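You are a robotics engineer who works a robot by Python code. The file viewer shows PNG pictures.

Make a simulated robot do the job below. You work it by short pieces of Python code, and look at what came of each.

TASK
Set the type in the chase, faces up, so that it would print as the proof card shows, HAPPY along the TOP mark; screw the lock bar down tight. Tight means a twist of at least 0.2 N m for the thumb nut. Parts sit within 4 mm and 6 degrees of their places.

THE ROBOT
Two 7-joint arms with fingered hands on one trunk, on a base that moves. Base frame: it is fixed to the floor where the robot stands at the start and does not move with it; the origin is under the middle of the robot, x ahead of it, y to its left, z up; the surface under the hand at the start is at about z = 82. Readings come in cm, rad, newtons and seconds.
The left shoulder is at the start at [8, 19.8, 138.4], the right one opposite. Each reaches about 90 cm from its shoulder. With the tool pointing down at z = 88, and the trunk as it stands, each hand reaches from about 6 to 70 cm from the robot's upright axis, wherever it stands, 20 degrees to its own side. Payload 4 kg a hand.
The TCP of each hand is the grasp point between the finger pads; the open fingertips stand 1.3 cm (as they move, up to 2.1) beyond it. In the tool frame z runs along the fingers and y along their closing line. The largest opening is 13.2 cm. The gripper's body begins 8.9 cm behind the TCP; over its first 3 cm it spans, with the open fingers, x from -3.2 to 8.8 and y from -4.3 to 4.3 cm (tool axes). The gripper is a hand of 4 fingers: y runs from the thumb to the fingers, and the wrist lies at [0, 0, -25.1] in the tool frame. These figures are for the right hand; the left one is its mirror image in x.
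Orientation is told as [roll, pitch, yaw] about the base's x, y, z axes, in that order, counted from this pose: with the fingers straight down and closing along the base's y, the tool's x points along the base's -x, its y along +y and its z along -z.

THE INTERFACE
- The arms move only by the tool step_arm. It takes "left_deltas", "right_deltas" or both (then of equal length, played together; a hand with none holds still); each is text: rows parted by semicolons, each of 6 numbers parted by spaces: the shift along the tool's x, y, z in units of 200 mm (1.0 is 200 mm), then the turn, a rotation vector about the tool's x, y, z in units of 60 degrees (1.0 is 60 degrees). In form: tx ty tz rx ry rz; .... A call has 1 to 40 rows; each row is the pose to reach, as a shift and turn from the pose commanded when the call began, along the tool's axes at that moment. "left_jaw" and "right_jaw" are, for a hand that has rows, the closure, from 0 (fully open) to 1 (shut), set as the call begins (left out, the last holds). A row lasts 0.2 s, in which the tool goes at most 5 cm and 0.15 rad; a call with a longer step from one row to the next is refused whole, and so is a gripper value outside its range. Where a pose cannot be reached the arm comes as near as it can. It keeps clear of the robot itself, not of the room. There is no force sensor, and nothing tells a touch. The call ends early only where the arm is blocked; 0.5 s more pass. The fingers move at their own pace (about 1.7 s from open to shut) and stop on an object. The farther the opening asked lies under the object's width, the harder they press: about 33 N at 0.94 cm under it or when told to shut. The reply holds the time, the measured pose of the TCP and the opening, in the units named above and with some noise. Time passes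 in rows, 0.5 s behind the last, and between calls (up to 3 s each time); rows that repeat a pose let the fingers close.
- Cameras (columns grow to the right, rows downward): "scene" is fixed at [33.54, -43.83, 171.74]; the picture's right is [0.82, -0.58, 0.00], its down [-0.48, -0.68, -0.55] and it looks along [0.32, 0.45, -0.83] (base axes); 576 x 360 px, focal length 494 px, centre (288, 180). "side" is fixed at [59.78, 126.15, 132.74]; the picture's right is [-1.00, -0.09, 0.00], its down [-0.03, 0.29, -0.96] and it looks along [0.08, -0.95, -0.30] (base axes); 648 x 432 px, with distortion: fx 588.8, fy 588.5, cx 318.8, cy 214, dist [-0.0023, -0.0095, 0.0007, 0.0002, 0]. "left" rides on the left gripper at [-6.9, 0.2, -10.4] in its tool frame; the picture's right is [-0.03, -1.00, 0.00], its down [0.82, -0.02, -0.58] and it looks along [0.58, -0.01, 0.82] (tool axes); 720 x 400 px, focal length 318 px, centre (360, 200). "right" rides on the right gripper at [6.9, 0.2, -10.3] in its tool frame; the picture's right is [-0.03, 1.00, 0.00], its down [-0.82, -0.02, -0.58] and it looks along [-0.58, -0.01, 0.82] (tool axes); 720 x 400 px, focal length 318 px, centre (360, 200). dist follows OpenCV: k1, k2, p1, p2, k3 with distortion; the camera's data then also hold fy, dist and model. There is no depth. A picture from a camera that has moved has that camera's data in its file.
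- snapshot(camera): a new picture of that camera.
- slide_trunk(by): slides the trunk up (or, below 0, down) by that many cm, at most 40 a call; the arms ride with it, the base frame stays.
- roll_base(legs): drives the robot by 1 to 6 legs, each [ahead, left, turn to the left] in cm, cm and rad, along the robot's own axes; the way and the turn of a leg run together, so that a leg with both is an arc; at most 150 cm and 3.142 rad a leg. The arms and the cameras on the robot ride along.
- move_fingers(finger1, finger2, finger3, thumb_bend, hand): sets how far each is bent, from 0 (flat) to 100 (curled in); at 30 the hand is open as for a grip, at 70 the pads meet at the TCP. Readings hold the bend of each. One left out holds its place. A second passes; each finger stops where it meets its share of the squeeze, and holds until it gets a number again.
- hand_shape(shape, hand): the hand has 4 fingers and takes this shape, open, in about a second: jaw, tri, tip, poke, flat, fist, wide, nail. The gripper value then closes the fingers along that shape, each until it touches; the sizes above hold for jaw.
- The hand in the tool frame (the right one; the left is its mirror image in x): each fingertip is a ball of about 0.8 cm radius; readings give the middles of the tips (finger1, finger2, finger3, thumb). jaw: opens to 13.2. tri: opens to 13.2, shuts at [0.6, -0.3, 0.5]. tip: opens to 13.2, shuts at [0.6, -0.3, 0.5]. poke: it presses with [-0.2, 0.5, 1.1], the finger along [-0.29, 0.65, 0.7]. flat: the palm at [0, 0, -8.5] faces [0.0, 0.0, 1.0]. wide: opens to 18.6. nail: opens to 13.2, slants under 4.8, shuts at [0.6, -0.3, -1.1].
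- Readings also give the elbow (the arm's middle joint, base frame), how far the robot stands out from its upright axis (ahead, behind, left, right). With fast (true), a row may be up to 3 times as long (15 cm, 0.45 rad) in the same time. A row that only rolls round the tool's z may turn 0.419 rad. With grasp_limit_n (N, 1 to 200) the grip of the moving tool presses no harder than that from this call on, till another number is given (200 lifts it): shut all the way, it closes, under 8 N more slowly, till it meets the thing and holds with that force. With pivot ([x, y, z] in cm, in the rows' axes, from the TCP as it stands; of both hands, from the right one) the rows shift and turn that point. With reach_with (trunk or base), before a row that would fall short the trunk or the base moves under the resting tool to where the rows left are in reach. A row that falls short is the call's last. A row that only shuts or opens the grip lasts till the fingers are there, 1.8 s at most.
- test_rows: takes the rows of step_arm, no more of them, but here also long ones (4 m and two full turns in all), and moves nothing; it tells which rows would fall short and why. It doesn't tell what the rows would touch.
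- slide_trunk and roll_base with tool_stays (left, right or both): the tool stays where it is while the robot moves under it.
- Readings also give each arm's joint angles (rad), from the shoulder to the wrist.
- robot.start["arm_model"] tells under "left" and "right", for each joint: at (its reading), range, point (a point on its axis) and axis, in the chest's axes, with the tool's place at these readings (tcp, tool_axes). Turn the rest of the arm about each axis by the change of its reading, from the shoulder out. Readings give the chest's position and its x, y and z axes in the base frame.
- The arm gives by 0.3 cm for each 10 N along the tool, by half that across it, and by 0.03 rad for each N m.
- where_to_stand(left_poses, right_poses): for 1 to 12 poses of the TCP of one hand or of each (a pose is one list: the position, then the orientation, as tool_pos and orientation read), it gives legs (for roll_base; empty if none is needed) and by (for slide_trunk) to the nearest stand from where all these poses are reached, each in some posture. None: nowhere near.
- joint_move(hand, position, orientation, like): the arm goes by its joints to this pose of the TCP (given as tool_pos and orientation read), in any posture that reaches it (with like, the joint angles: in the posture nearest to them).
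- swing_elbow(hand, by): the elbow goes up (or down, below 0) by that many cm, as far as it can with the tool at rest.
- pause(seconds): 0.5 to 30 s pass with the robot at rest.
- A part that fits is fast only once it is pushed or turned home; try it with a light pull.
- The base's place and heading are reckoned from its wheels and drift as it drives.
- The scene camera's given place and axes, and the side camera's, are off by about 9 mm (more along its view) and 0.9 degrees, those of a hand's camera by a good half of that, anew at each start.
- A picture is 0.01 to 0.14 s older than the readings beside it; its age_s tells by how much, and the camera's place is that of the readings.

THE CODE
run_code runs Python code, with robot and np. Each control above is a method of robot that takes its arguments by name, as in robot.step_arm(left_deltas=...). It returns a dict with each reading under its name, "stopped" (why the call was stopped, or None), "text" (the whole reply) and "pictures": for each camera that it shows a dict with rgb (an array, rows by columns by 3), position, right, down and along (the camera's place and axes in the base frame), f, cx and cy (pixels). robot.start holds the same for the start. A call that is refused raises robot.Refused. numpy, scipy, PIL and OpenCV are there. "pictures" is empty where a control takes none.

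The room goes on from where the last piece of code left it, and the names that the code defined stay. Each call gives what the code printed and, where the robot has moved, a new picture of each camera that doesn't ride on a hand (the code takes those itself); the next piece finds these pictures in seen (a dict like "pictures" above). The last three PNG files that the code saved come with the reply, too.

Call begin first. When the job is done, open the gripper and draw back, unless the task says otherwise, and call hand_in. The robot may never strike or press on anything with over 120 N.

Request:
begin()

```text
The code runs in /workdir/runs/start0.
t: 0.0
left_tool_pos: [60.73, 18.68, 98.69]
left_orientation: [0.001, 0.002, 0.0]
left_width: 13.19
left_shape: jaw
left_bend: [30.0, 30.0, 30.0, 30.0]
left_fingertips: [[-1.76, 7.41, 0.48], [1.81, 7.46, 0.52], [1.81, -7.33, 0.58], [-1.85, -7.36, 0.49]]
left_joint angles: [-0.019, 0.607, 0.106, 1.293, 1.134, -2.683, 2.724]
left_elbow: [31.56, 19.67, 114.3]
right_tool_pos: [35.12, -16.57, 103.47]
right_orientation: [-0.001, -0.001, 0.0]
right_width: 13.18
right_shape: jaw
right_bend: [30.0, 30.0, 30.0, 30.0]
right_fingertips: [[1.8, 7.4, 0.49], [-1.8, 7.38, 0.45], [-1.79, -7.41, 0.5], [1.78, -7.38, 0.45]]
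right_joint angles: [-0.12, -1.012, 1.627, 1.433, 1.895, 2.808, 0.447]
right_elbow: [6.52, -20.2, 117.98]
trunk travel left (down, up): [-79.3, 4.7]
robot x, y, heading: [-0.06, -0.27, -0.002]
stands out: [70.2, 27.5, 27.5, 27.5]
chest position: [0.28, -0.05, 138.4]
chest axes: [[1.0, 0.0, -0.0021], [0.0, 1.0, 0.0], [0.0021, 0.0, 1.0]]
at 0 s; pictures: scene, side
```

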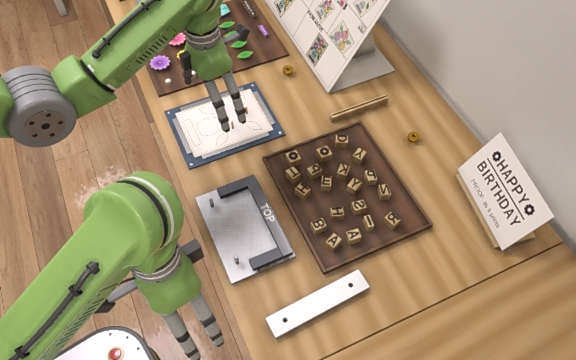

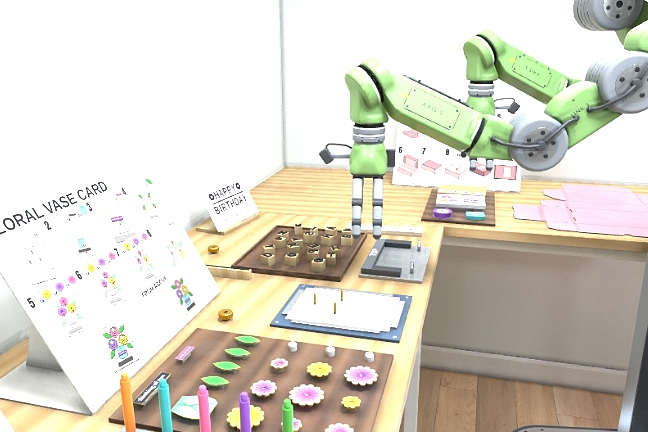

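```python
from PIL import Image
import cv2, json
print(robot.start.keys())
print(robot.start['text'])
print(robot.start['arm_model'])
def save(name, rgb, s=1):
    im=Image.fromarray(rgb)
    if s!=1: im=im.resize((int(im.width*s),int(im.height*s)),Image.LANCZOS)
    im.save(name)
r=robot.snapshot(camera='scene')
save('scene.png',r['pictures']['scene']['rgb'],3)
r=robot.snapshot(camera='left'); save('left.png',r['pictures']['left']['rgb'],2)
print({k:v for k,v in r['pictures']['left'].items() if k!='rgb'})
r=robot.snapshot(camera='right'); save('right.png',r['pictures']['right']['rgb'],2)
print(r)
```

```text
dict_keys(['stopped', 'text', 't', 'left_tool_pos', 'left_orientation', 'left_width', 'left_shape', 'left_bend', 'left_fingertips', 'left_joint angles', 'left_elbow', 'right_tool_pos', 'right_orientation', 'right_width', 'right_shape', 'right_bend', 'right_fingertips', 'right_joint angles', 'right_elbow', 'trunk travel left (down, up)', 'robot x, y, heading', 'stands out', 'chest position', 'chest axes', 'pictures', 'arm_model'])
t: 0.0
left_tool_pos: [60.73, 18.68, 98.69]
left_orientation: [0.001, 0.002, 0.0]
left_width: 13.19
left_shape: jaw
left_bend: [30.0, 30.0, 30.0, 30.0]
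left_fingertips: [[-1.76, 7.41, 0.48], [1.81, 7.46, 0.52], [1.81, -7.33, 0.58], [-1.85, -7.36, 0.49]]
left_joint angles: [-0.019, 0.607, 0.106, 1.293, 1.134, -2.683, 2.724]
left_elbow: [31.56, 19.67, 114.3]
right_tool_pos: [35.12, -16.57, 103.47]
right_orientation: [-0.001, -0.001, 0.0]
right_width: 13.18
right_shape: jaw
right_bend: [30.0, 30.0, 30.0, 30.0]
right_fingertips: [[1.8, 7.4, 0.49], [-1.8, 7.38, 0.45], [-1.79, -7.41, 0.5], [1.78, -7.38, 0.45]]
right_joint angles: [-0.12, -1.012, 1.627, 1.433, 1.895, 2.808, 0.447]
right_elbow: [6.52, -20.2, 117.98]
trunk travel left (down, up): [-79.3, 4.7]
robot x, y, heading: [-0.06, -0.27, -0.002]
stands out: [70.2, 27.5, 27.5, 27.5]
chest position: [0.28, -0.05, 138.4]
chest axes: [[1.0, 0.0, -0.0021], [0.0, 1.0, 0.0], [0.0021, 0.0, 1.0]]
{'left': {'at': [-0.01885, 0.60807, 0.10577, 1.29416, 1.13429, -2.68327, 2.72411], 'range': [[-1.8675, 1.8675], [-1.15192, 2.16421], [-0.45379, 1.65806], [0.03491, 2.56563], [-2.86234, 2.86234], [-2.86234, 2.86234], [-3.00197, 3.00197]], 'point': [[7.69, 19.75, 10.03], [7.71, 19.75, 0.03], [17.34, 19.57, -13.73], [31.07, 19.31, -24.04], [41.44, 19.12, -23.15], [60.22, 18.76, -14.33], [60.24, 18.76, -21.33]], 'axis': [[-0.0021, 0.0, 1.0], [-0.0189, -0.9998, 0.0], [-0.0189, -0.9998, 0.0], [-0.0189, -0.9998, 0.0], [-0.9049, 0.0171, -0.4252], [-0.7932, -0.3511, 0.4976], [-0.0032, -0.0001, 1.0]], 'slides': [False, False, False, False, False, False, False], 'tcp': [60.3, 18.76, -39.46], 'tool_axes': [[-1.0, 0.0, -0.0032], [0.0, 1.0, 0.0001], [0.0032, 0.0001, -1.0]]}, 'right': {'at': [-0.12113, -1.01159, 1.62734, 1.43274, 1.89578, 2.80789, 0.44646], 'range': [[-1.8675, 1.8675], [-1.15192, 2.16421], [-0.45379, 1.65806], [0.03491, 2.56563], [-2.86234, 2.86234], [-2.86234, 2.86234], [-3.00197, 3.00197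]], 'point': [[7.69, -19.75, 10.03], [7.71, -19.75, 0.03], [-6.4, -21.47, -8.91], [6.17, -19.95, -20.51], [16.42, -18.7, -19.2], [34.69, -16.47, -9.63], [34.72, -16.47, -16.63]], 'axis': [[0.0021, 0.0, -1.0], [0.1209, -0.9927, 0.0003], [0.1209, -0.9927, 0.0003], [0.1209, -0.9927, 0.0003], [0.8806, 0.1073, 0.4615], [0.783, 0.3738, -0.4972], [0.0036, 0.0004, -1.0]], 'slides': [False, False, False, False, False, False, False], 'tcp': [34.78, -16.46, -34.76], 'tool_axes': [[-1.0, 0.0003, -0.0036], [0.0003, 1.0, 0.0004], [0.0036, 0.0004, -1.0]]}}
{'position': array([ 67.75,  18.89, 108.83]), 'right': array([ 0.0247, -0.9997,  0.0013]), 'down': array([-0.816 , -0.0194,  0.5777]), 'along': array([-0.5775, -0.0153, -0.8162]), 'f': 317.7, 'cx': 360.0, 'cy': 200.0, 'age_s': 0.04}
{'stopped': None, 'text': 'taken', 'taken': '', 'pictures': {'right': {'position': array([ 28.37, -16.33, 113.72]), 'right': array([0.0251, 0.9997, 0.    ]), 'down': array([ 0.8163, -0.0206,  0.5772]), 'along': array([ 0.577 , -0.0145, -0.8166]), 'f': 317.7, 'cx': 360.0, 'cy': 200.0, 'age_s': 0.05, 'rgb': array([[[167, 146, 185],
        [166, 145, 185],
        [167, 145, 186],
        ...,
        [161, 135, 107],
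        [157, 132, 103],
        [154, 130, 101]],

       [[167, 146, 186],
        [165, 144, 184],
        [167, 145, 187],
        ...,
        [161, 134, 107],
        [158, 132, 104],
        [156, 131, 103]],

       [[167, 145, 186],
        [167, 145, 186],
        [167, 145, 186],
        ...,
        [161, 134, 107],
        [159, 133, 106],
        [158, 132, 105]],

       ...,

       [[149, 142, 134],
        [151, 144, 136],
        [149, 143, 134],
        ...,
        [ 47,  45,  43],
        [ 47,  44,  43],
        [ 48,  45,  44]],

       [[151, 144, 135],
        [150, 143, 134],
        [150, 143, 134],
        ...,
        [ 46,  44,  43],
        [ 47,  45,  43],
        [ 48,  45,  44]],

       [[151, 144, 135],
        [151, 145, 135],
        [151, 144, 135],
        ...,
        [ 46,  45,  44],
        [ 47,  46,  45],
        [ 47,  45,  44]]], shape=(400, 720, 3), dtype=uint8)}}}
at 0 s; pictures: scene.png, left.png, right.png
```

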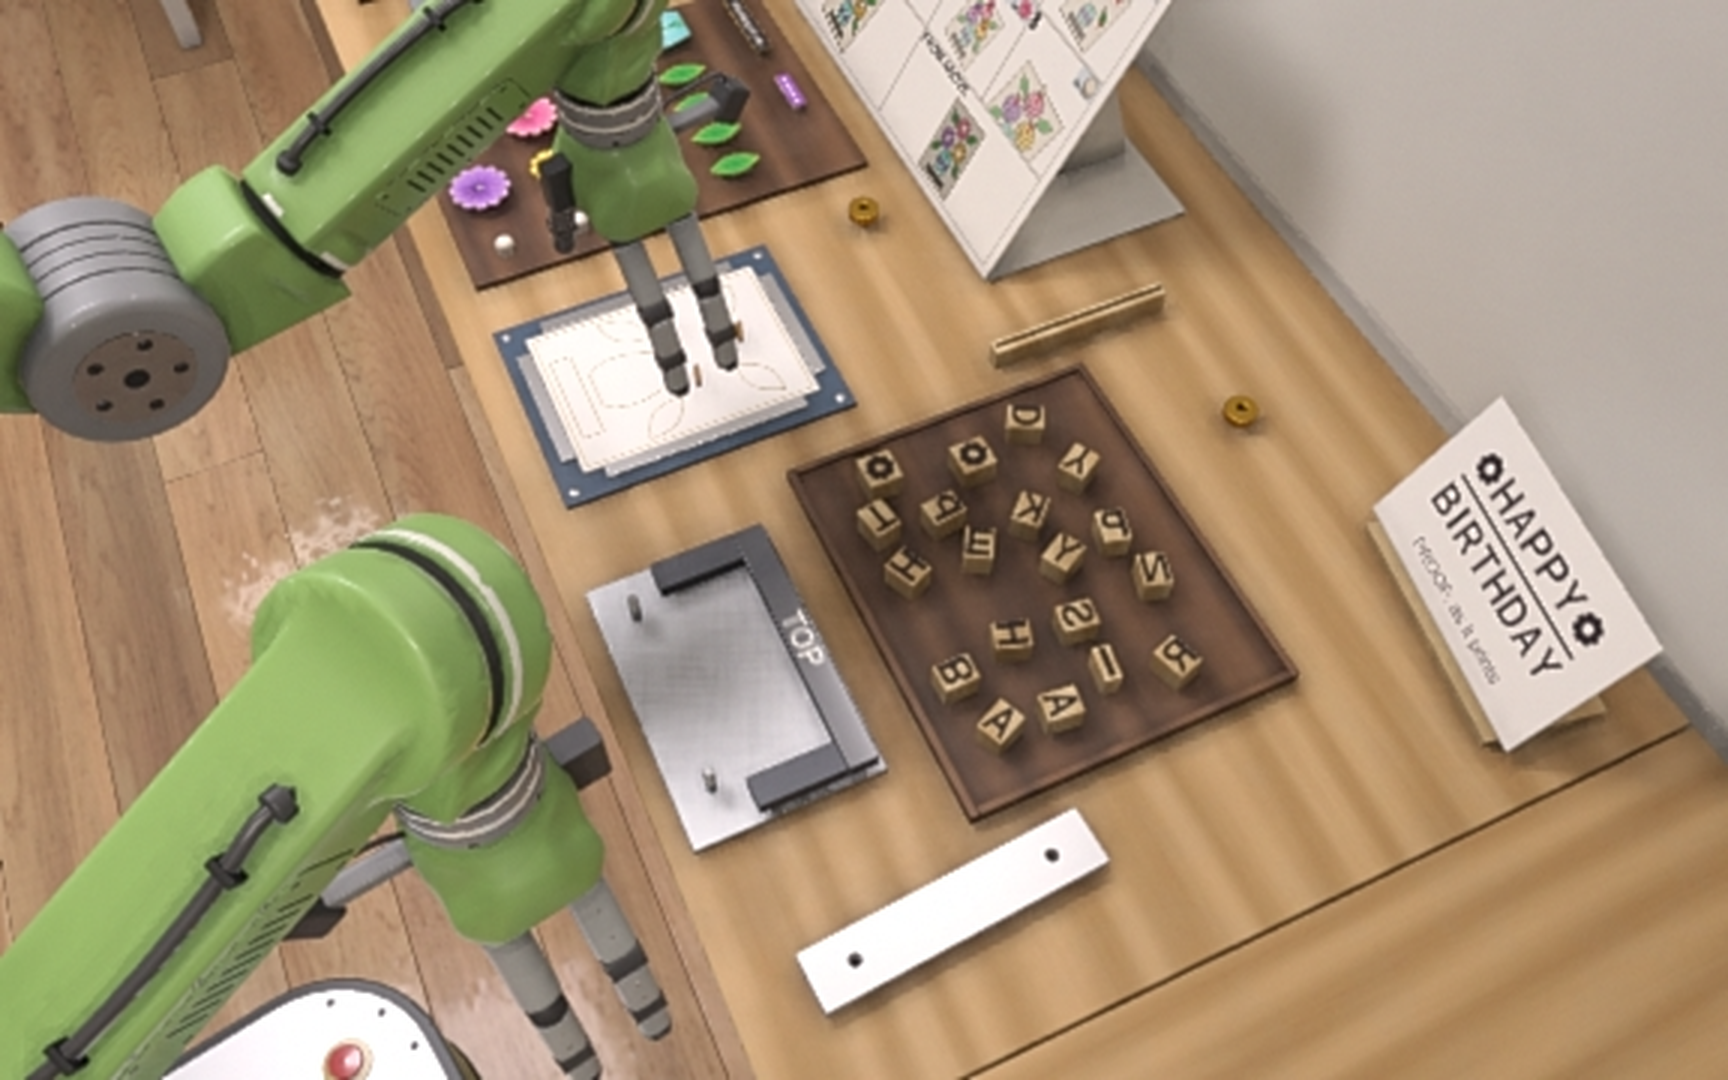

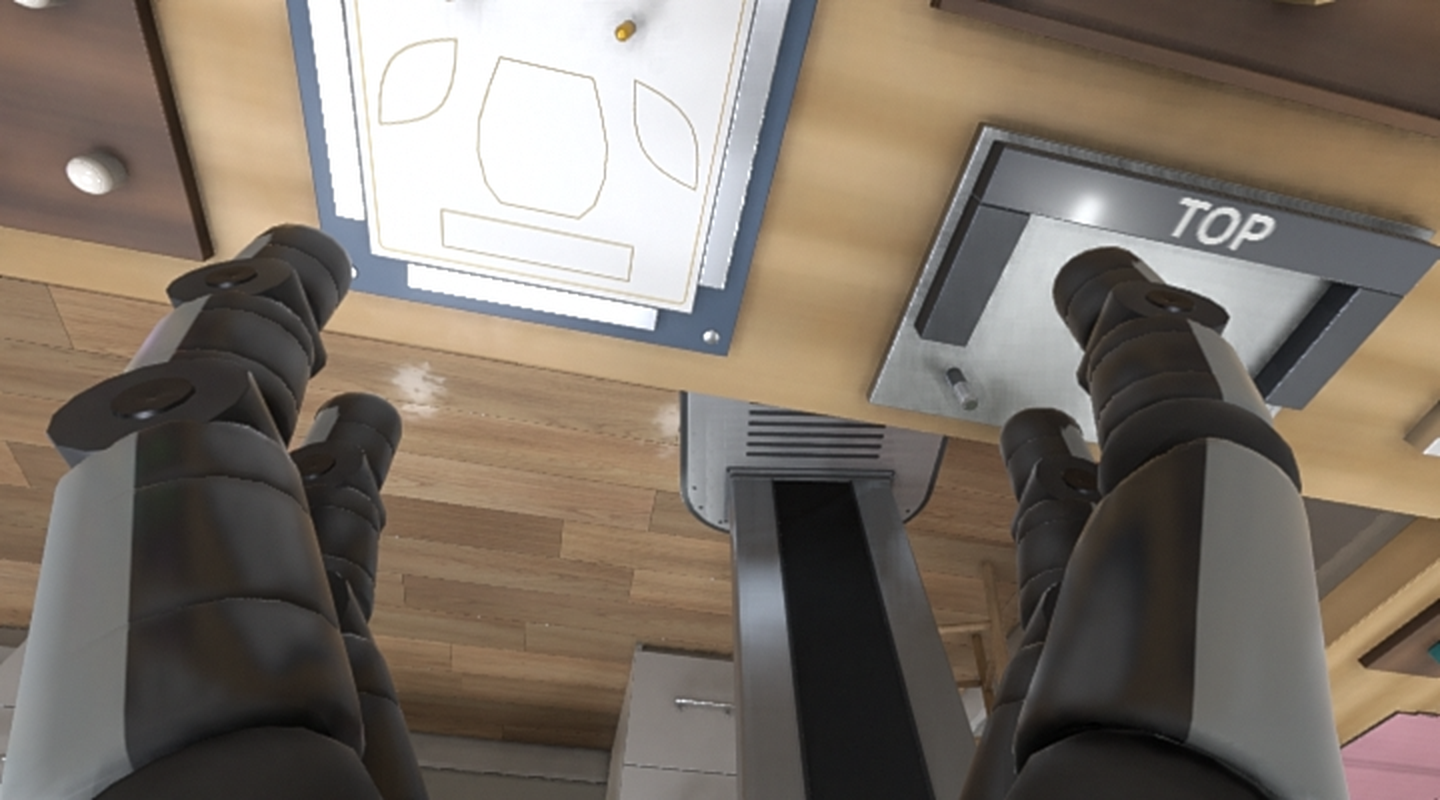

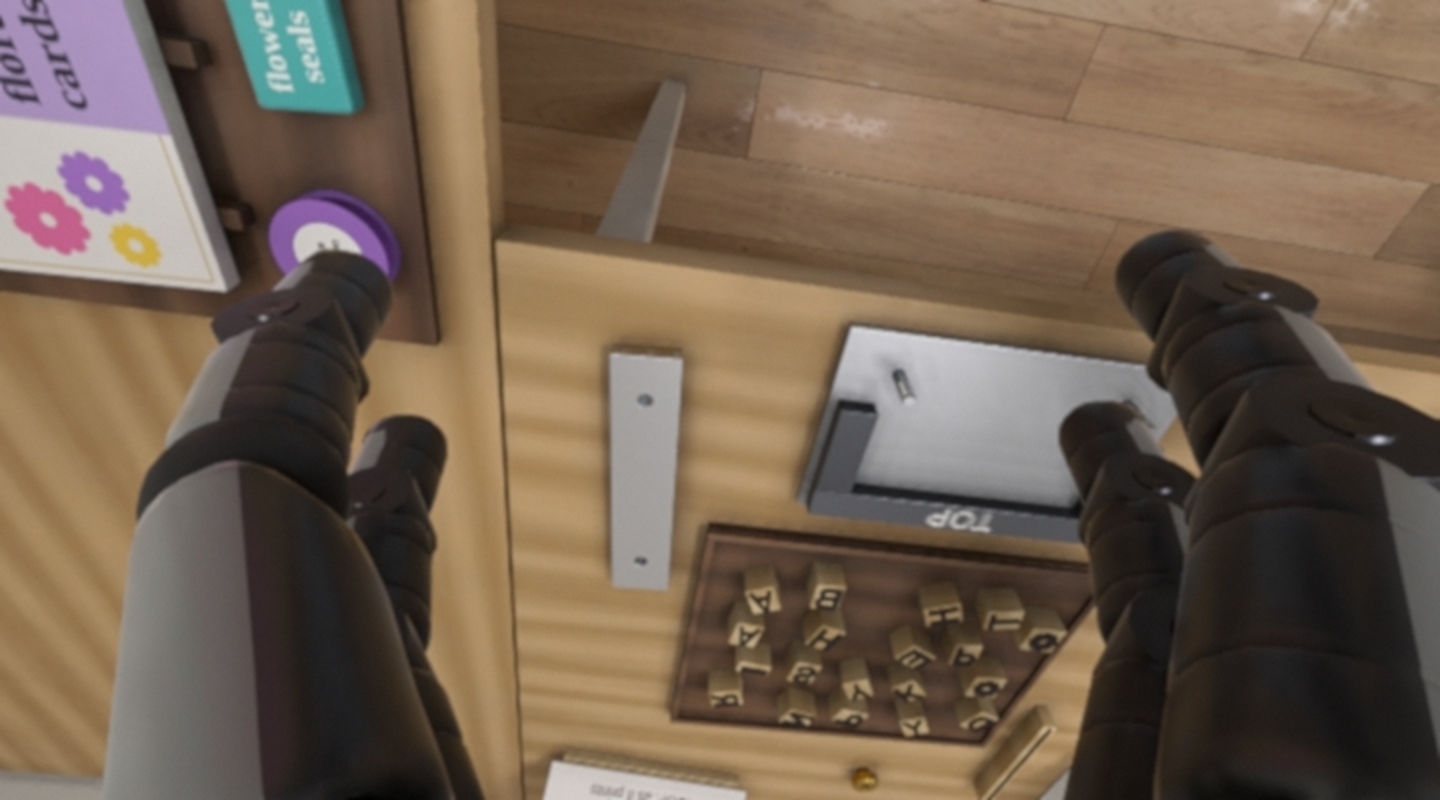

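```python
from scipy.spatial.transform import Rotation as Rot
R0=np.diag([-1.,1.,-1.])
def Rof(o): return Rot.from_euler('xyz',o).as_matrix()@R0
def oof(R): return Rot.from_matrix(R@R0.T).as_euler('xyz')
def ray(p,u,v):
    d=p['along']+p['right']*(u-p['cx'])/p['f']+p['down']*(v-p['cy'])/p['f']
    return np.array(p['position'],float),d
def bp(p,u,v,z):
    o,d=ray(p,u,v); return o+d*(z-o[2])/d[2]
def proj(p,X):
    X=np.asarray(X,float)-p['position']
    M=np.linalg.inv(np.array([p['right'],p['down'],p['along']]).T)
    c=X@M.T
    return np.stack([p['cx']+p['f']*c[...,0]/c[...,2],p['cy']+p['f']*c[...,1]/c[...,2]],-1)
ps=robot.snapshot(camera='scene')['pictures']['scene']
pts={'chase corners':[(587,595),(760,525),(887,770),(697,850)],'studs':[(637,620),(711,790)],'tray':[(788,472),(1082,365),(1298,677),(975,820)],
'bar':[(797,957),(1075,810),(1108,860),(828,1012)],'barholes':[(854,960),(1052,855)],'rule':[(995,360),(1163,298)],'nuts':[(864,213),(1240,412)],'card':[(1372,520),(1487,750)]}
for k,v in pts.items():
    print(k,[np.round(bp(ps,a/3,b/3,82.5),1).tolist() for a,b in v])
def ortho(p,z,x0,x1,y0,y1,s):
    # image: up = +x, left = +y
    xs=np.arange(x1,x0,-1/s); ys=np.arange(y1,y0,-1/s)
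    X,Y=np.meshgrid(xs,ys,indexing='ij')
    uv=proj(p,np.stack([X,Y,np.full_like(X,z)],-1)).astype(np.float32)
    return cv2.remap(p['rgb'],uv[...,0],uv[...,1],cv2.INTER_CUBIC)
save('o.png',ortho(ps,84,35,105,-40,40,14))
save('card.png',ps['rgb'][120:260,440:570],7)
```

```text
chase corners [[49.0, 11.9, 82.5], [62.2, 9.9, 82.5], [58.4, -11.1, 82.5], [45.4, -8.7, 82.5]]
studs [[50.8, 8.1, 82.5], [48.3, -5.7, 82.5]]
tray [[66.5, 12.7, 82.5], [91.0, 8.1, 82.5], [85.3, -21.7, 82.5], [61.0, -17.2, 82.5]]
bar [[46.8, -18.0, 82.5], [66.7, -20.4, 82.5], [66.2, -24.2, 82.5], [46.4, -21.9, 82.5]]
barholes [[49.5, -20.2, 82.5], [63.6, -21.9, 82.5]]
rule [[85.8, 12.4, 82.5], [100.9, 9.7, 82.5]]
nuts [[86.7, 31.6, 82.5], [97.9, -2.5, 82.5]]
card [[98.9, -15.4, 82.5], [91.6, -32.8, 82.5]]
at 0 s; pictures: o.png, card.png
```

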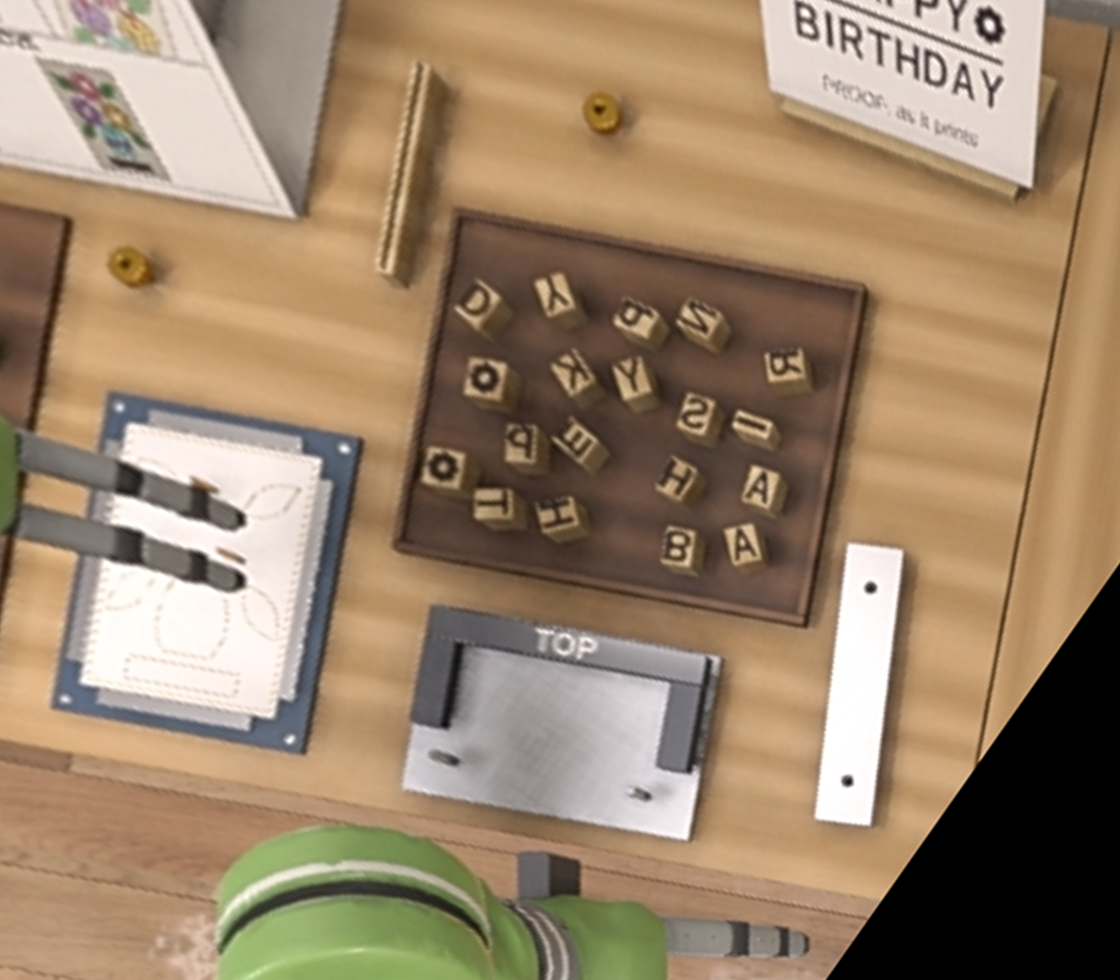

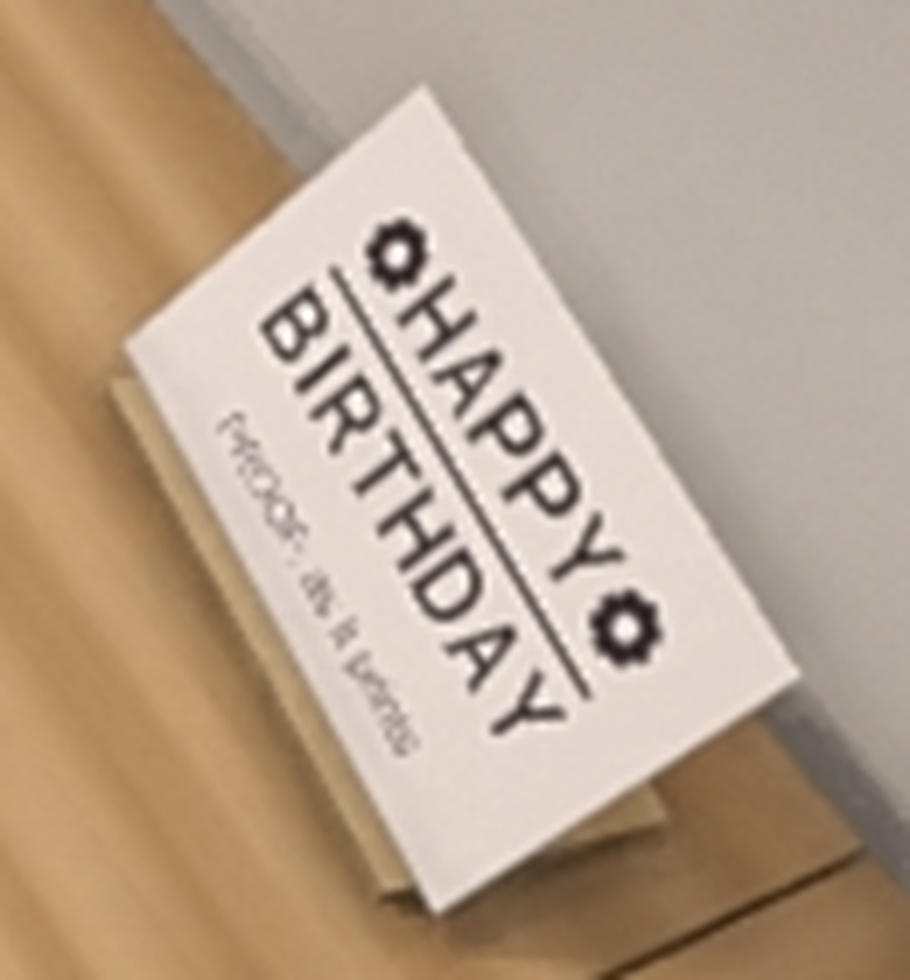

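```python
pr=robot.snapshot(camera='right')['pictures']['right']; pl=robot.snapshot(camera='left')['pictures']['left']
print('leg foot',bp(pr,673/2,82/2,0))
print('side table edge',bp(pr,490/2,0,82),bp(pr,497/2,238/2,82))
print('front edge',bp(pr,520/2,243/2,82),bp(pr,1440/2,372/2,82), bp(pl,0,275/2,82),bp(pl,1440/2,520/2,82))
print('base front', bp(pl,680/2,395/2,25), bp(pl,700/2,520/2,25))
r=robot.snapshot(camera='side'); save('side.png',r['pictures']['side']['rgb'],2.5)
print({k:v for k,v in r['pictures']['side'].items() if k!='rgb'})
print(robot.where_to_stand(left_poses=[[52,0,84,0,0,0],[86,31,84,0,0,0],[98,-2,84,0,0,0],[93,11,84,0,0,0]]))
print(robot.where_to_stand(right_poses=[[52,0,84,0,0,0],[82,-15,84,0,0,0],[85,7,84,0,0,0],[57,-21,84,0,0,0]]))
```

```text
leg foot [ 45.50896749 -24.36798046   0.        ]
side table edge [ 29.8225373 -26.0989996  82.       ] [ 40.22084885 -28.18195216  82.        ]
front edge [ 40.51942515 -27.04678757  82.        ] [49.8223027  25.83143159 82.        ] [54.93136839 51.19359004 82.        ] [ 40.99623646 -24.90378526  82.        ]
base front [ 9.26770974 23.77034267 25.        ] [-19.0730029   20.37220439  25.        ]
{'position': array([ 59.78, 126.15, 132.74]), 'right': array([-0.9961, -0.0879,  0.    ]), 'down': array([-0.026 ,  0.2942, -0.9554]), 'along': array([ 0.084 , -0.9517, -0.2953]), 'f': 588.8, 'cx': 318.8, 'cy': 214.0, 'fy': 588.5, 'dist': array([-0.0023, -0.0095,  0.0007,  0.0002,  0.    ]), 'model': 'radial', 'age_s': 0.034}
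{'stopped': None, 'text': 'legs: [[45.0, 7.5, 0.0], [0.0, 0.0, -0.262]]\nby: -10.0', 'legs': [[45.0, 7.5, 0.0], [0.0, 0.0, -0.262]], 'by': -10.0, 'pictures': {}}
{'stopped': None, 'text': 'legs: [[30.0, 15.0, 0.0]]\nby: -10.0', 'legs': [[30.0, 15.0, 0.0]], 'by': -10.0, 'pictures': {}}
at 0 s; pictures: scene, side, side.png
```

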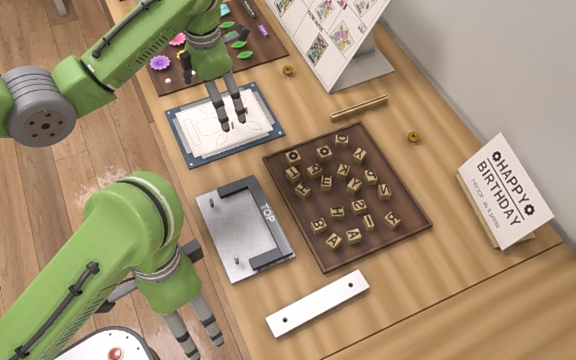

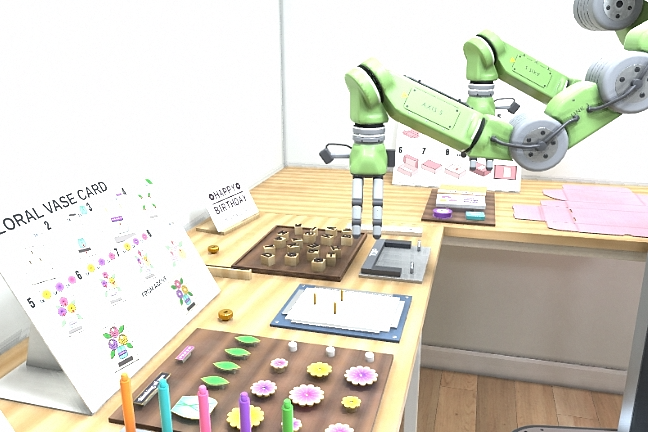

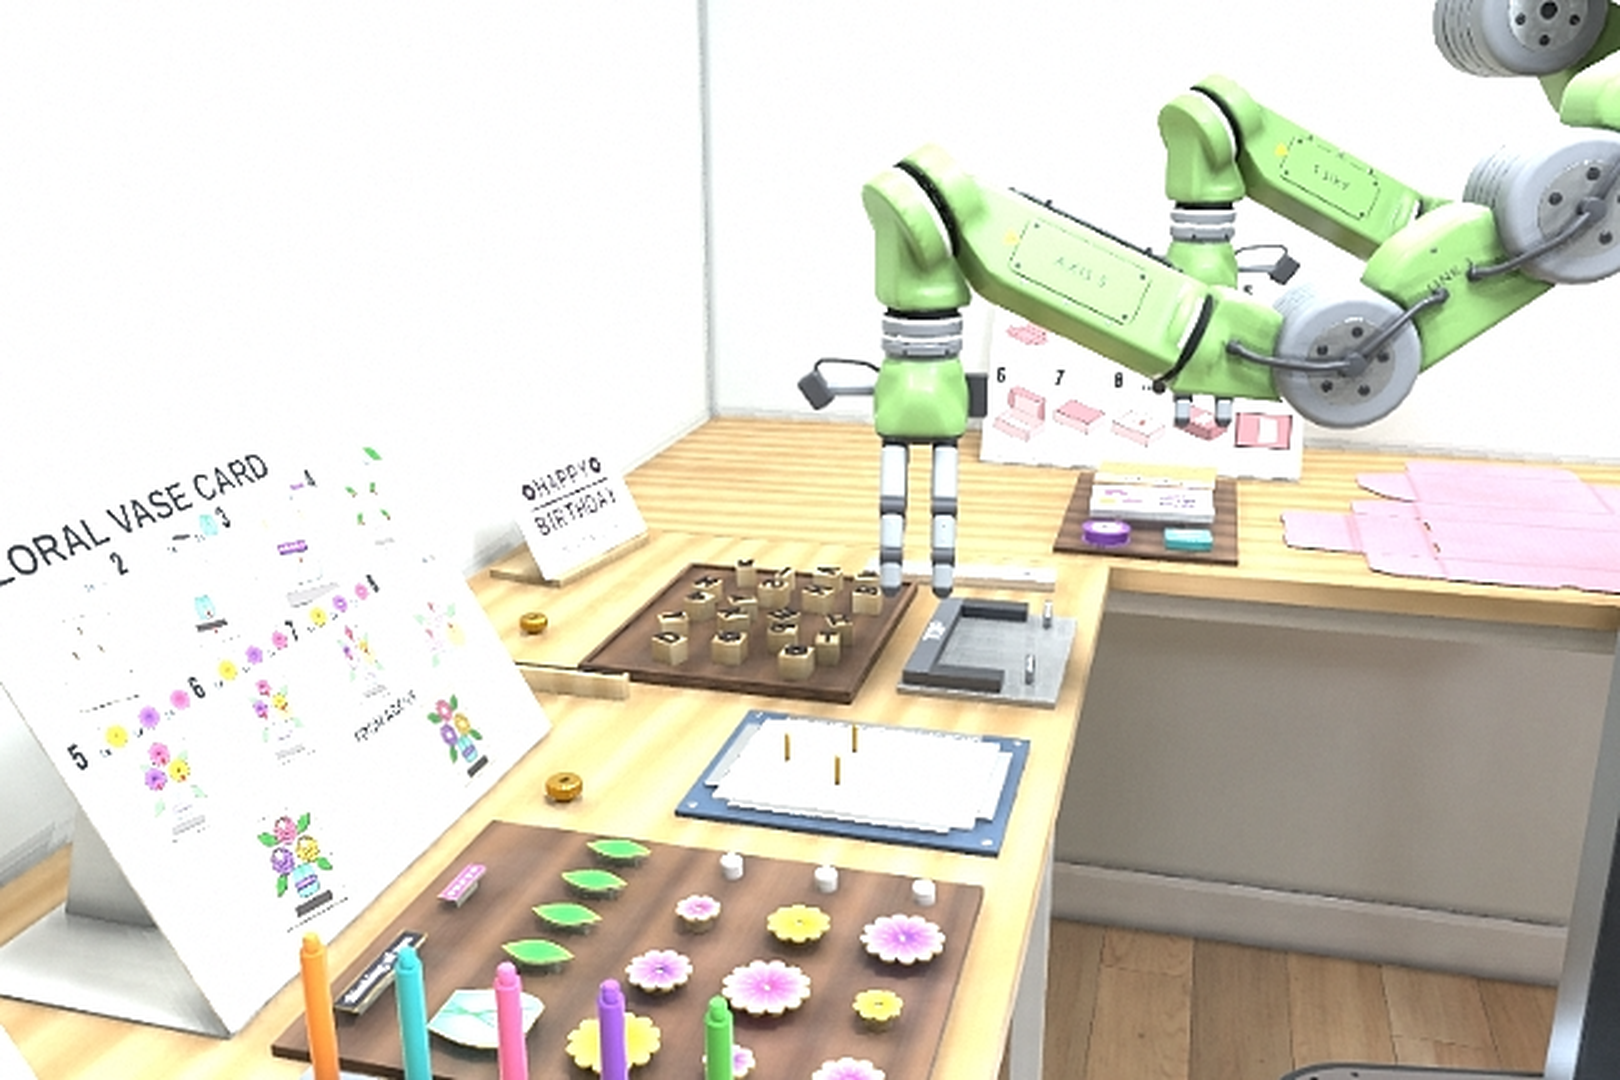

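```python
LAST=dict(robot.start)
CMD={}
def upd(r):
    for k,v in r.items():
        if k not in('pictures',): LAST[k]=v
    return r
def meas(h): return np.array(LAST[h+'_tool_pos'],float),Rof(LAST[h+'_orientation'])
def sync(h=None):
    for k in ([h] if h else ['left','right']): CMD[k]=meas(k)
sync()
def Ry(yaw,pitch=0,roll=0): return Rof([roll,pitch,yaw])
def mkrows(h,way,lin=3.0,ang=0.12,roll=0.3):
    p0,Rc=CMD[h]; rows=[]; pp,Rp=p0,Rc; poses=[]
    for p,R in way:
        p=np.array(p,float); R=Rp if R is None else R
        rv=Rot.from_matrix(Rp.T@R).as_rotvec(); d=np.linalg.norm(p-pp)
        pure=(d<1e-6 and np.linalg.norm(rv[:2])<1e-6)
        n=max(1,int(np.ceil(d/lin-1e-9)),int(np.ceil(np.linalg.norm(rv)/(roll if pure else ang)-1e-9)))
        for i in range(1,n+1):
            poses.append((pp+(p-pp)*i/n,Rp@Rot.from_rotvec(rv*i/n).as_matrix()))
        pp,Rp=p,R
    return poses
def fmt(h,poses):
    p0,Rc=CMD[h]
    return '; '.join(' '.join('%.6f'%x for x in np.r_[Rc.T@(p-p0)/20,Rot.from_matrix(Rc.T@R).as_rotvec()/(np.pi/3)]) for p,R in poses)
def play(h,poses,jaw=None,**kw):
    r=None; i=0
    while i<len(poses):
        ch=[]
        for P in poses[i:i+40]:
            if ch and np.linalg.norm(Rot.from_matrix(CMD[h][1].T@P[1]).as_rotvec())>2.9: break
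            ch.append(P)
        i+=len(ch)
        a={h+'_deltas':fmt(h,ch)}
        if jaw is not None: a[h+'_jaw']=float(jaw); jaw=None
        r=upd(robot.step_arm(**a,**kw))
        if r['stopped']:
            print('STOPPED',r['stopped']); sync(h); raise RuntimeError('stopped: '+str(r['stopped']))
        CMD[h]=ch[-1]
    return r
def go(h,p,R=None,jaw=None,lin=3.0,ang=0.12,hold=0,**kw):
    poses=mkrows(h,[(p,R)],lin,ang); poses+= [poses[-1]]*hold
    return play(h,poses,jaw,**kw)
def path(h,way,jaw=None,lin=3.0,ang=0.12,hold=0,**kw):
    poses=mkrows(h,way,lin,ang); poses+= [poses[-1]]*hold
    return play(h,poses,jaw,**kw)
def st(h):
    print(h,'pos',LAST[h+'_tool_pos'],'ori',LAST[h+'_orientation'],'w',LAST[h+'_width'],'cmd',np.round(CMD[h][0],2),np.round(oof(CMD[h][1]),3),'q',LAST[h+'_joint angles'],'elbow',LAST[h+'_elbow'],'t',LAST['t'])
def snap(c): return robot.snapshot(camera=c)['pictures'][c]
r=go('left',[38,24,108],Ry(0)); print(r['text']); print(r.keys())
```

```text
t: 2.5
left_tool_pos: [43.31, 22.8, 105.61]
left_orientation: [0.0, -0.009, 0.0]
left_width: 13.19
left_shape: jaw
left_bend: [30.0, 30.0, 30.0, 30.0]
left_fingertips: [[-1.76, 7.41, 0.48], [1.81, 7.46, 0.52], [1.81, -7.33, 0.58], [-1.85, -7.36, 0.49]]
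left_joint angles: [0.087, -0.602, 1.602, 1.07, 1.3, -2.866, 2.784]
left_elbow: [14.46, 20.38, 119.52]
left hand out of reach, approached as far as the arm can: row 7 (row 7: joint 3, 6 at its end (1 is at the shoulder); short by 0.6 cm and 0.0 rad)
right_tool_pos: [35.12, -16.57, 103.49]
right_orientation: [-0.001, 0.001, 0.0]
right_width: 13.18
right_shape: jaw
right_bend: [30.0, 30.0, 30.0, 30.0]
right_fingertips: [[1.8, 7.4, 0.49], [-1.8, 7.38, 0.45], [-1.79, -7.41, 0.5], [1.78, -7.38, 0.45]]
right_joint angles: [-0.12, -0.983, 1.583, 1.442, 1.911, 2.793, 0.459]
right_elbow: [6.46, -19.98, 117.88]
left joints allow a turn about the tool's z of: [5.76, -0.175]
trunk travel left (down, up): [-79.3, 4.7]
robot x, y, heading: [-0.06, -0.27, -0.002]
stands out: [52.6, 27.5, 31.1, 27.5]
chest position: [0.09, 0.07, 139.19]
chest axes: [[1.0, 0.0, -0.0009], [0.0, 1.0, -0.0001], [0.0009, 0.0001, 1.0]]
dict_keys(['stopped', 'text', 't', 'left_tool_pos', 'left_orientation', 'left_width', 'left_shape', 'left_bend', 'left_fingertips', 'left_joint angles', 'left_elbow', 'left hand out of reach, approached as far as the arm can', 'right_tool_pos', 'right_orientation', 'right_width', 'right_shape', 'right_bend', 'right_fingertips', 'right_joint angles', 'right_elbow', "left joints allow a turn about the tool's z of", 'trunk travel left (down, up)', 'robot x, y, heading', 'stands out', 'chest position', 'chest axes', 'pictures'])
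at 2 s; pictures: scene, side
```

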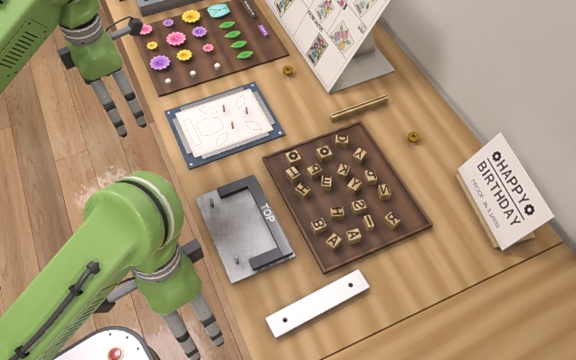

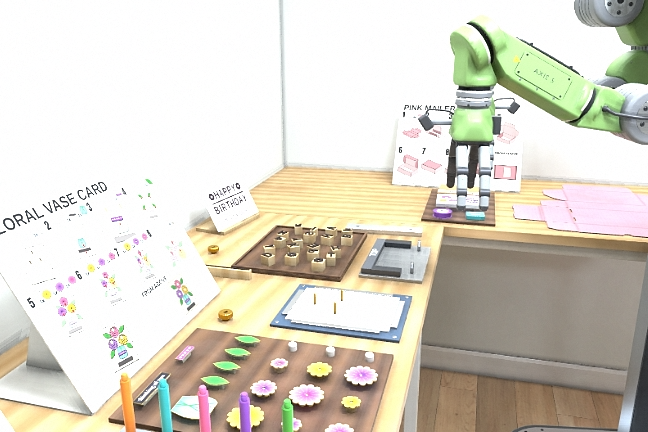

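```python
def play(h,poses,jaw=None,**kw):
    r=None; i=0
    while i<len(poses):
        ch=[]
        for P in poses[i:i+40]:
            if ch and np.linalg.norm(Rot.from_matrix(CMD[h][1].T@P[1]).as_rotvec())>2.9: break
            ch.append(P)
        i+=len(ch)
        a={h+'_deltas':fmt(h,ch)}
        if jaw is not None: a[h+'_jaw']=float(jaw); jaw=None
        r=upd(robot.step_arm(**a,**kw))
        bad=[(k,r[k]) for k in r if 'out of reach' in k or 'block' in k]
        if r['stopped'] or bad:
            print('STOPPED',r['stopped'],bad); sync(h); raise RuntimeError('stopped: '+str(r['stopped'])+str(bad))
        CMD[h]=ch[-1]
    return r
def test(h,way):
    return robot.test_rows(**{h+'_deltas':fmt(h,[(np.array(p,float),R) for p,R in way])})['text']
sync()
r=upd(robot.roll_base(legs=[[5,17,0],[0,0,-0.15],[15,0,0]])); sync(); print(r['text'])
save('left.png',snap('left')['rgb'],2)
```

```text
t: 6.3
left_tool_pos: [66.34, 30.69, 105.51]
left_orientation: [-0.002, -0.005, -0.154]
left_width: 13.19
left_shape: jaw
left_bend: [30.0, 30.0, 30.0, 30.0]
left_fingertips: [[-1.76, 7.41, 0.48], [1.81, 7.46, 0.52], [1.81, -7.33, 0.58], [-1.85, -7.36, 0.49]]
left_joint angles: [0.087, -0.6, 1.602, 1.068, 1.3, -2.866, 2.784]
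left_elbow: [37.18, 32.61, 119.34]
right_tool_pos: [52.36, -6.88, 103.47]
right_orientation: [-0.001, 0.004, -0.154]
right_width: 13.18
right_shape: jaw
right_bend: [30.0, 30.0, 30.0, 30.0]
right_fingertips: [[1.8, 7.4, 0.49], [-1.8, 7.38, 0.45], [-1.79, -7.41, 0.5], [1.78, -7.38, 0.45]]
right_joint angles: [-0.12, -0.981, 1.583, 1.44, 1.911, 2.793, 0.459]
right_elbow: [23.31, -5.75, 118.18]
trunk travel left (down, up): [-80.1, 3.9]
robot x, y, heading: [19.51, 15.08, -0.152]
stands out: [52.9, 27.5, 31.1, 27.5]
chest position: [20.17, 14.73, 139.09]
chest axes: [[0.9884, -0.1521, -0.0029], [0.1521, 0.9884, -0.0001], [0.0029, -0.0003, 1.0]]
at 6 s; pictures: scene, side, left.png
```

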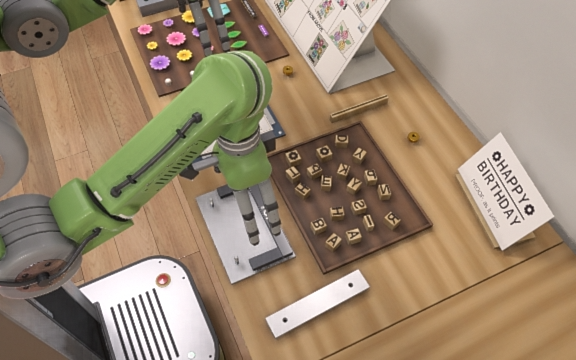

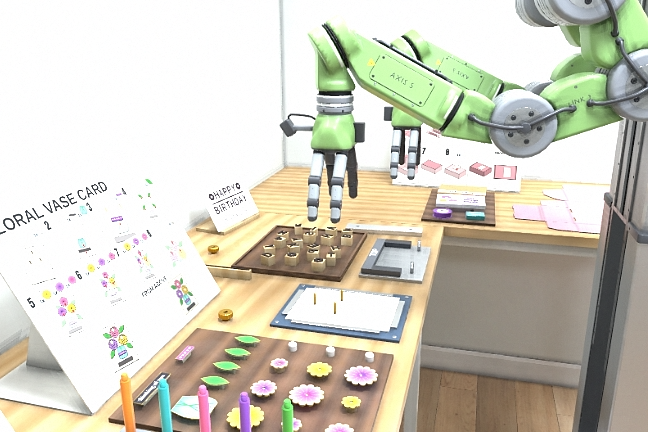

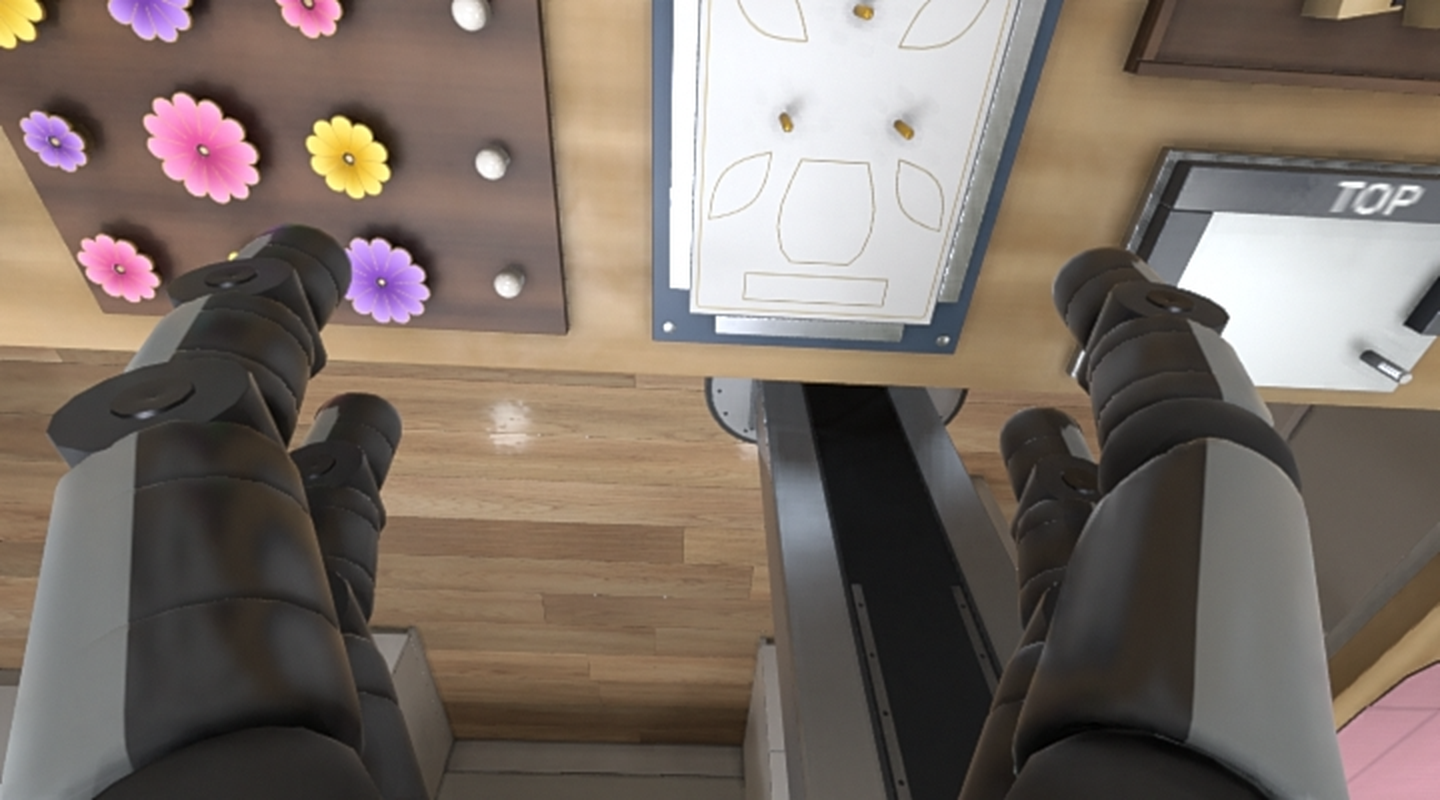

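```python
from scipy.optimize import least_squares
AM=robot.start['arm_model']
def fk_chest(h,q,full=False):
    m=AM[h]; R=np.eye(3); t=np.zeros(3); pts=[]
    for i in range(7):
        a=np.array(m['axis'][i]); a=a/np.linalg.norm(a); p=np.array(m['point'][i])
        pts.append(R@p+t)
        Ri=Rot.from_rotvec(a*(q[i]-m['at'][i])).as_matrix()
        t=t+R@(p-Ri@p); R=R@Ri
    P=R@np.array(m['tcp'])+t; Rt=R@np.array(m['tool_axes']).T
    return (P,Rt,np.array(pts)) if full else (P,Rt)
def chest(): return np.array(LAST['chest position']),np.array(LAST['chest axes']).T
def fk(h,q,ch=None):
    c,Rc=ch or chest(); P,R=fk_chest(h,q); return c+Rc@P,Rc@R
for h in ['left','right']:
    P,R=fk(h,LAST[h+'_joint angles']); print(P,oof(R),meas(h)[0])
def ik(h,p,R,q0,ch=None):
    lo,hi=np.array(AM[h]['range']).T
    def f(q):
        P,Rr=fk(h,q,ch); return np.r_[P-p,30*Rot.from_matrix(R.T@Rr).as_rotvec(),0.05*(q-q0)]
    s=least_squares(f,np.clip(q0,lo+.02,hi-.02),bounds=(lo+.01,hi-.01)); return s.x,np.linalg.norm(s.fun[:6])
def mkch(x,y,th,z): return np.array([x,y,z]),Rot.from_euler('z',th).as_matrix()
q0=np.array(LAST['right_joint angles'])
for bx,by,bz in [(27,14,139),(27,14,131),(32,13,139),(32,13,131)]:
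    print('stand',bx,by,bz)
    for nm,p in dict(stud=(48.5,-5.7,86),stud2=(51,8,86),studhi=(48.5,-5.7,96),chase=(55,0,84),chasehi=(55,0,100),R=(79,-15,84),D=(84,6,84),Dhi=(84,6,94),rule=(93,11,83),nut=(97,-2.5,83),bar=(56,-21,83)).items():
        q,e=ik('right',np.array(p),Ry(-.15),q0,mkch(bx,by,-.15,bz)); print('  ',nm,round(e,1),np.round(q,2))
```

```text
[ 66.02730341  30.76321515 105.49295279] [ 0.00089864 -0.00737213 -0.15276066] [ 66.34  30.69 105.51]
[ 52.07177183  -6.81958414 103.44008417] [ 0.0013449   0.0017419  -0.15226748] [ 52.36  -6.88 103.47]
stand 27 14 139
   stud 0.0 [-0.21 -1.11  0.97  1.72  2.52  1.93  1.15]
   stud2 0.0 [-0.8  -0.82  0.95  1.55  2.44  2.07  1.67]
   studhi 0.0 [-0.21 -1.14  1.05  1.98  2.21  2.42  0.85]
   chase 0.0 [-0.43 -0.83  0.97  1.47  2.5   1.97  1.36]
   chasehi 0.0 [-0.43 -0.95  1.29  1.69  1.93  2.77  0.79]
   R 0.0 [0.02 0.18 0.62 0.74 2.54 1.88 0.95]
   D 0.0 [-0.39  0.56  0.32  0.56  2.61  1.73  1.43]
   Dhi 0.0 [-0.39  0.43  0.59  0.71  2.4   2.14  1.22]
   rule 5.0 [-0.43  1.1  -0.21  0.33  2.77  1.33  1.63]
   nut 6.2 [-0.21  1.11 -0.21  0.33  2.78  1.31  1.42]
   bar 0.0 [ 0.38 -0.71  1.02  1.27  2.52  1.93  0.56]
stand 27 14 131
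   stud 0.0 [-0.21 -1.14  1.03  1.94  2.3   2.31  0.93]
   stud2 0.0 [-0.8  -0.82  1.01  1.74  2.16  2.5   1.39]
   studhi 2.1 [-0.21 -1.14  1.11  2.13  1.85  2.85  0.49]
   chase 0.0 [-0.43 -0.87  1.06  1.65  2.28  2.33  1.14]
   chasehi 2.3 [-0.43 -1.14  1.65  1.59  1.86  2.85  0.71]
   R 0.0 [0.02 0.11 0.81 0.84 2.37 2.19 0.78]
   D 0.0 [-0.39  0.44  0.55  0.69  2.45  2.06  1.26]
   Dhi 0.0 [-0.39  0.43  0.72  0.76  2.18  2.47  1.  ]
   rule 2.5 [-0.43  1.22 -0.21  0.33  2.69  1.53  1.55]
   nut 3.7 [-0.21  1.22 -0.21  0.33  2.7   1.51  1.35]
   bar 0.0 [ 0.38 -0.8   1.19  1.4   2.34  2.24  0.39]
stand 32 13 139
   stud 0.0 [-0.32 -1.14  0.74  1.96  2.54  1.89  1.28]
   stud2 0.0 [-0.98 -0.91  0.92  1.65  2.46  2.04  1.87]
   studhi 0.0 [-0.32 -1.14  0.76  2.27  2.22  2.42  0.97]
   chase 0.0 [-0.55 -0.97  0.94  1.6   2.52  1.92  1.5 ]
   chasehi 0.0 [-0.55 -1.05  1.18  1.92  1.91  2.79  0.89]
   R 0.0 [ 0.02 -0.08  0.78  0.89  2.5   1.95  0.91]
   D 0.0 [-0.43  0.25  0.55  0.73  2.55  1.86  1.41]
   Dhi 0.0 [-0.43  0.18  0.76  0.86  2.32  2.27  1.18]
   rule 1.8 [-0.47  1.08 -0.21  0.33  2.75  1.38  1.65]
   nut 2.7 [-0.24  1.09 -0.21  0.33  2.76  1.37  1.42]
   bar 0.0 [ 0.45 -0.89  1.04  1.4   2.54  1.88  0.51]
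stand 32 13 131
   stud 0.0 [-0.32 -1.14  0.74  2.22  2.31  2.29  1.05]
   stud2 0.0 [-0.98 -0.89  0.94  1.88  2.16  2.49  1.57]
   studhi 2.2 [-0.32 -1.14  0.79  2.46  1.85  2.85  0.6 ]
   chase 0.0 [-0.55 -1.    1.    1.82  2.31  2.29  1.28]
   chasehi 4.4 [-0.55 -1.14  1.33  1.96  1.86  2.85  0.83]
   R 0.0 [ 0.02 -0.14  0.96  0.98  2.32  2.27  0.73]
   D 0.0 [-0.43  0.18  0.73  0.84  2.38  2.18  1.24]
   Dhi 0.0 [-0.43  0.19  0.91  0.88  2.06  2.62  0.92]
   rule 0.0 [-0.47  0.9   0.11  0.45  2.6   1.77  1.49]
   nut 0.0 [-0.24  1.19 -0.19  0.33  2.67  1.59  1.33]
   bar 0.0 [ 0.45 -0.98  1.18  1.56  2.37  2.19  0.34]
at 6 s; pictures: none, as the robot has not moved
```

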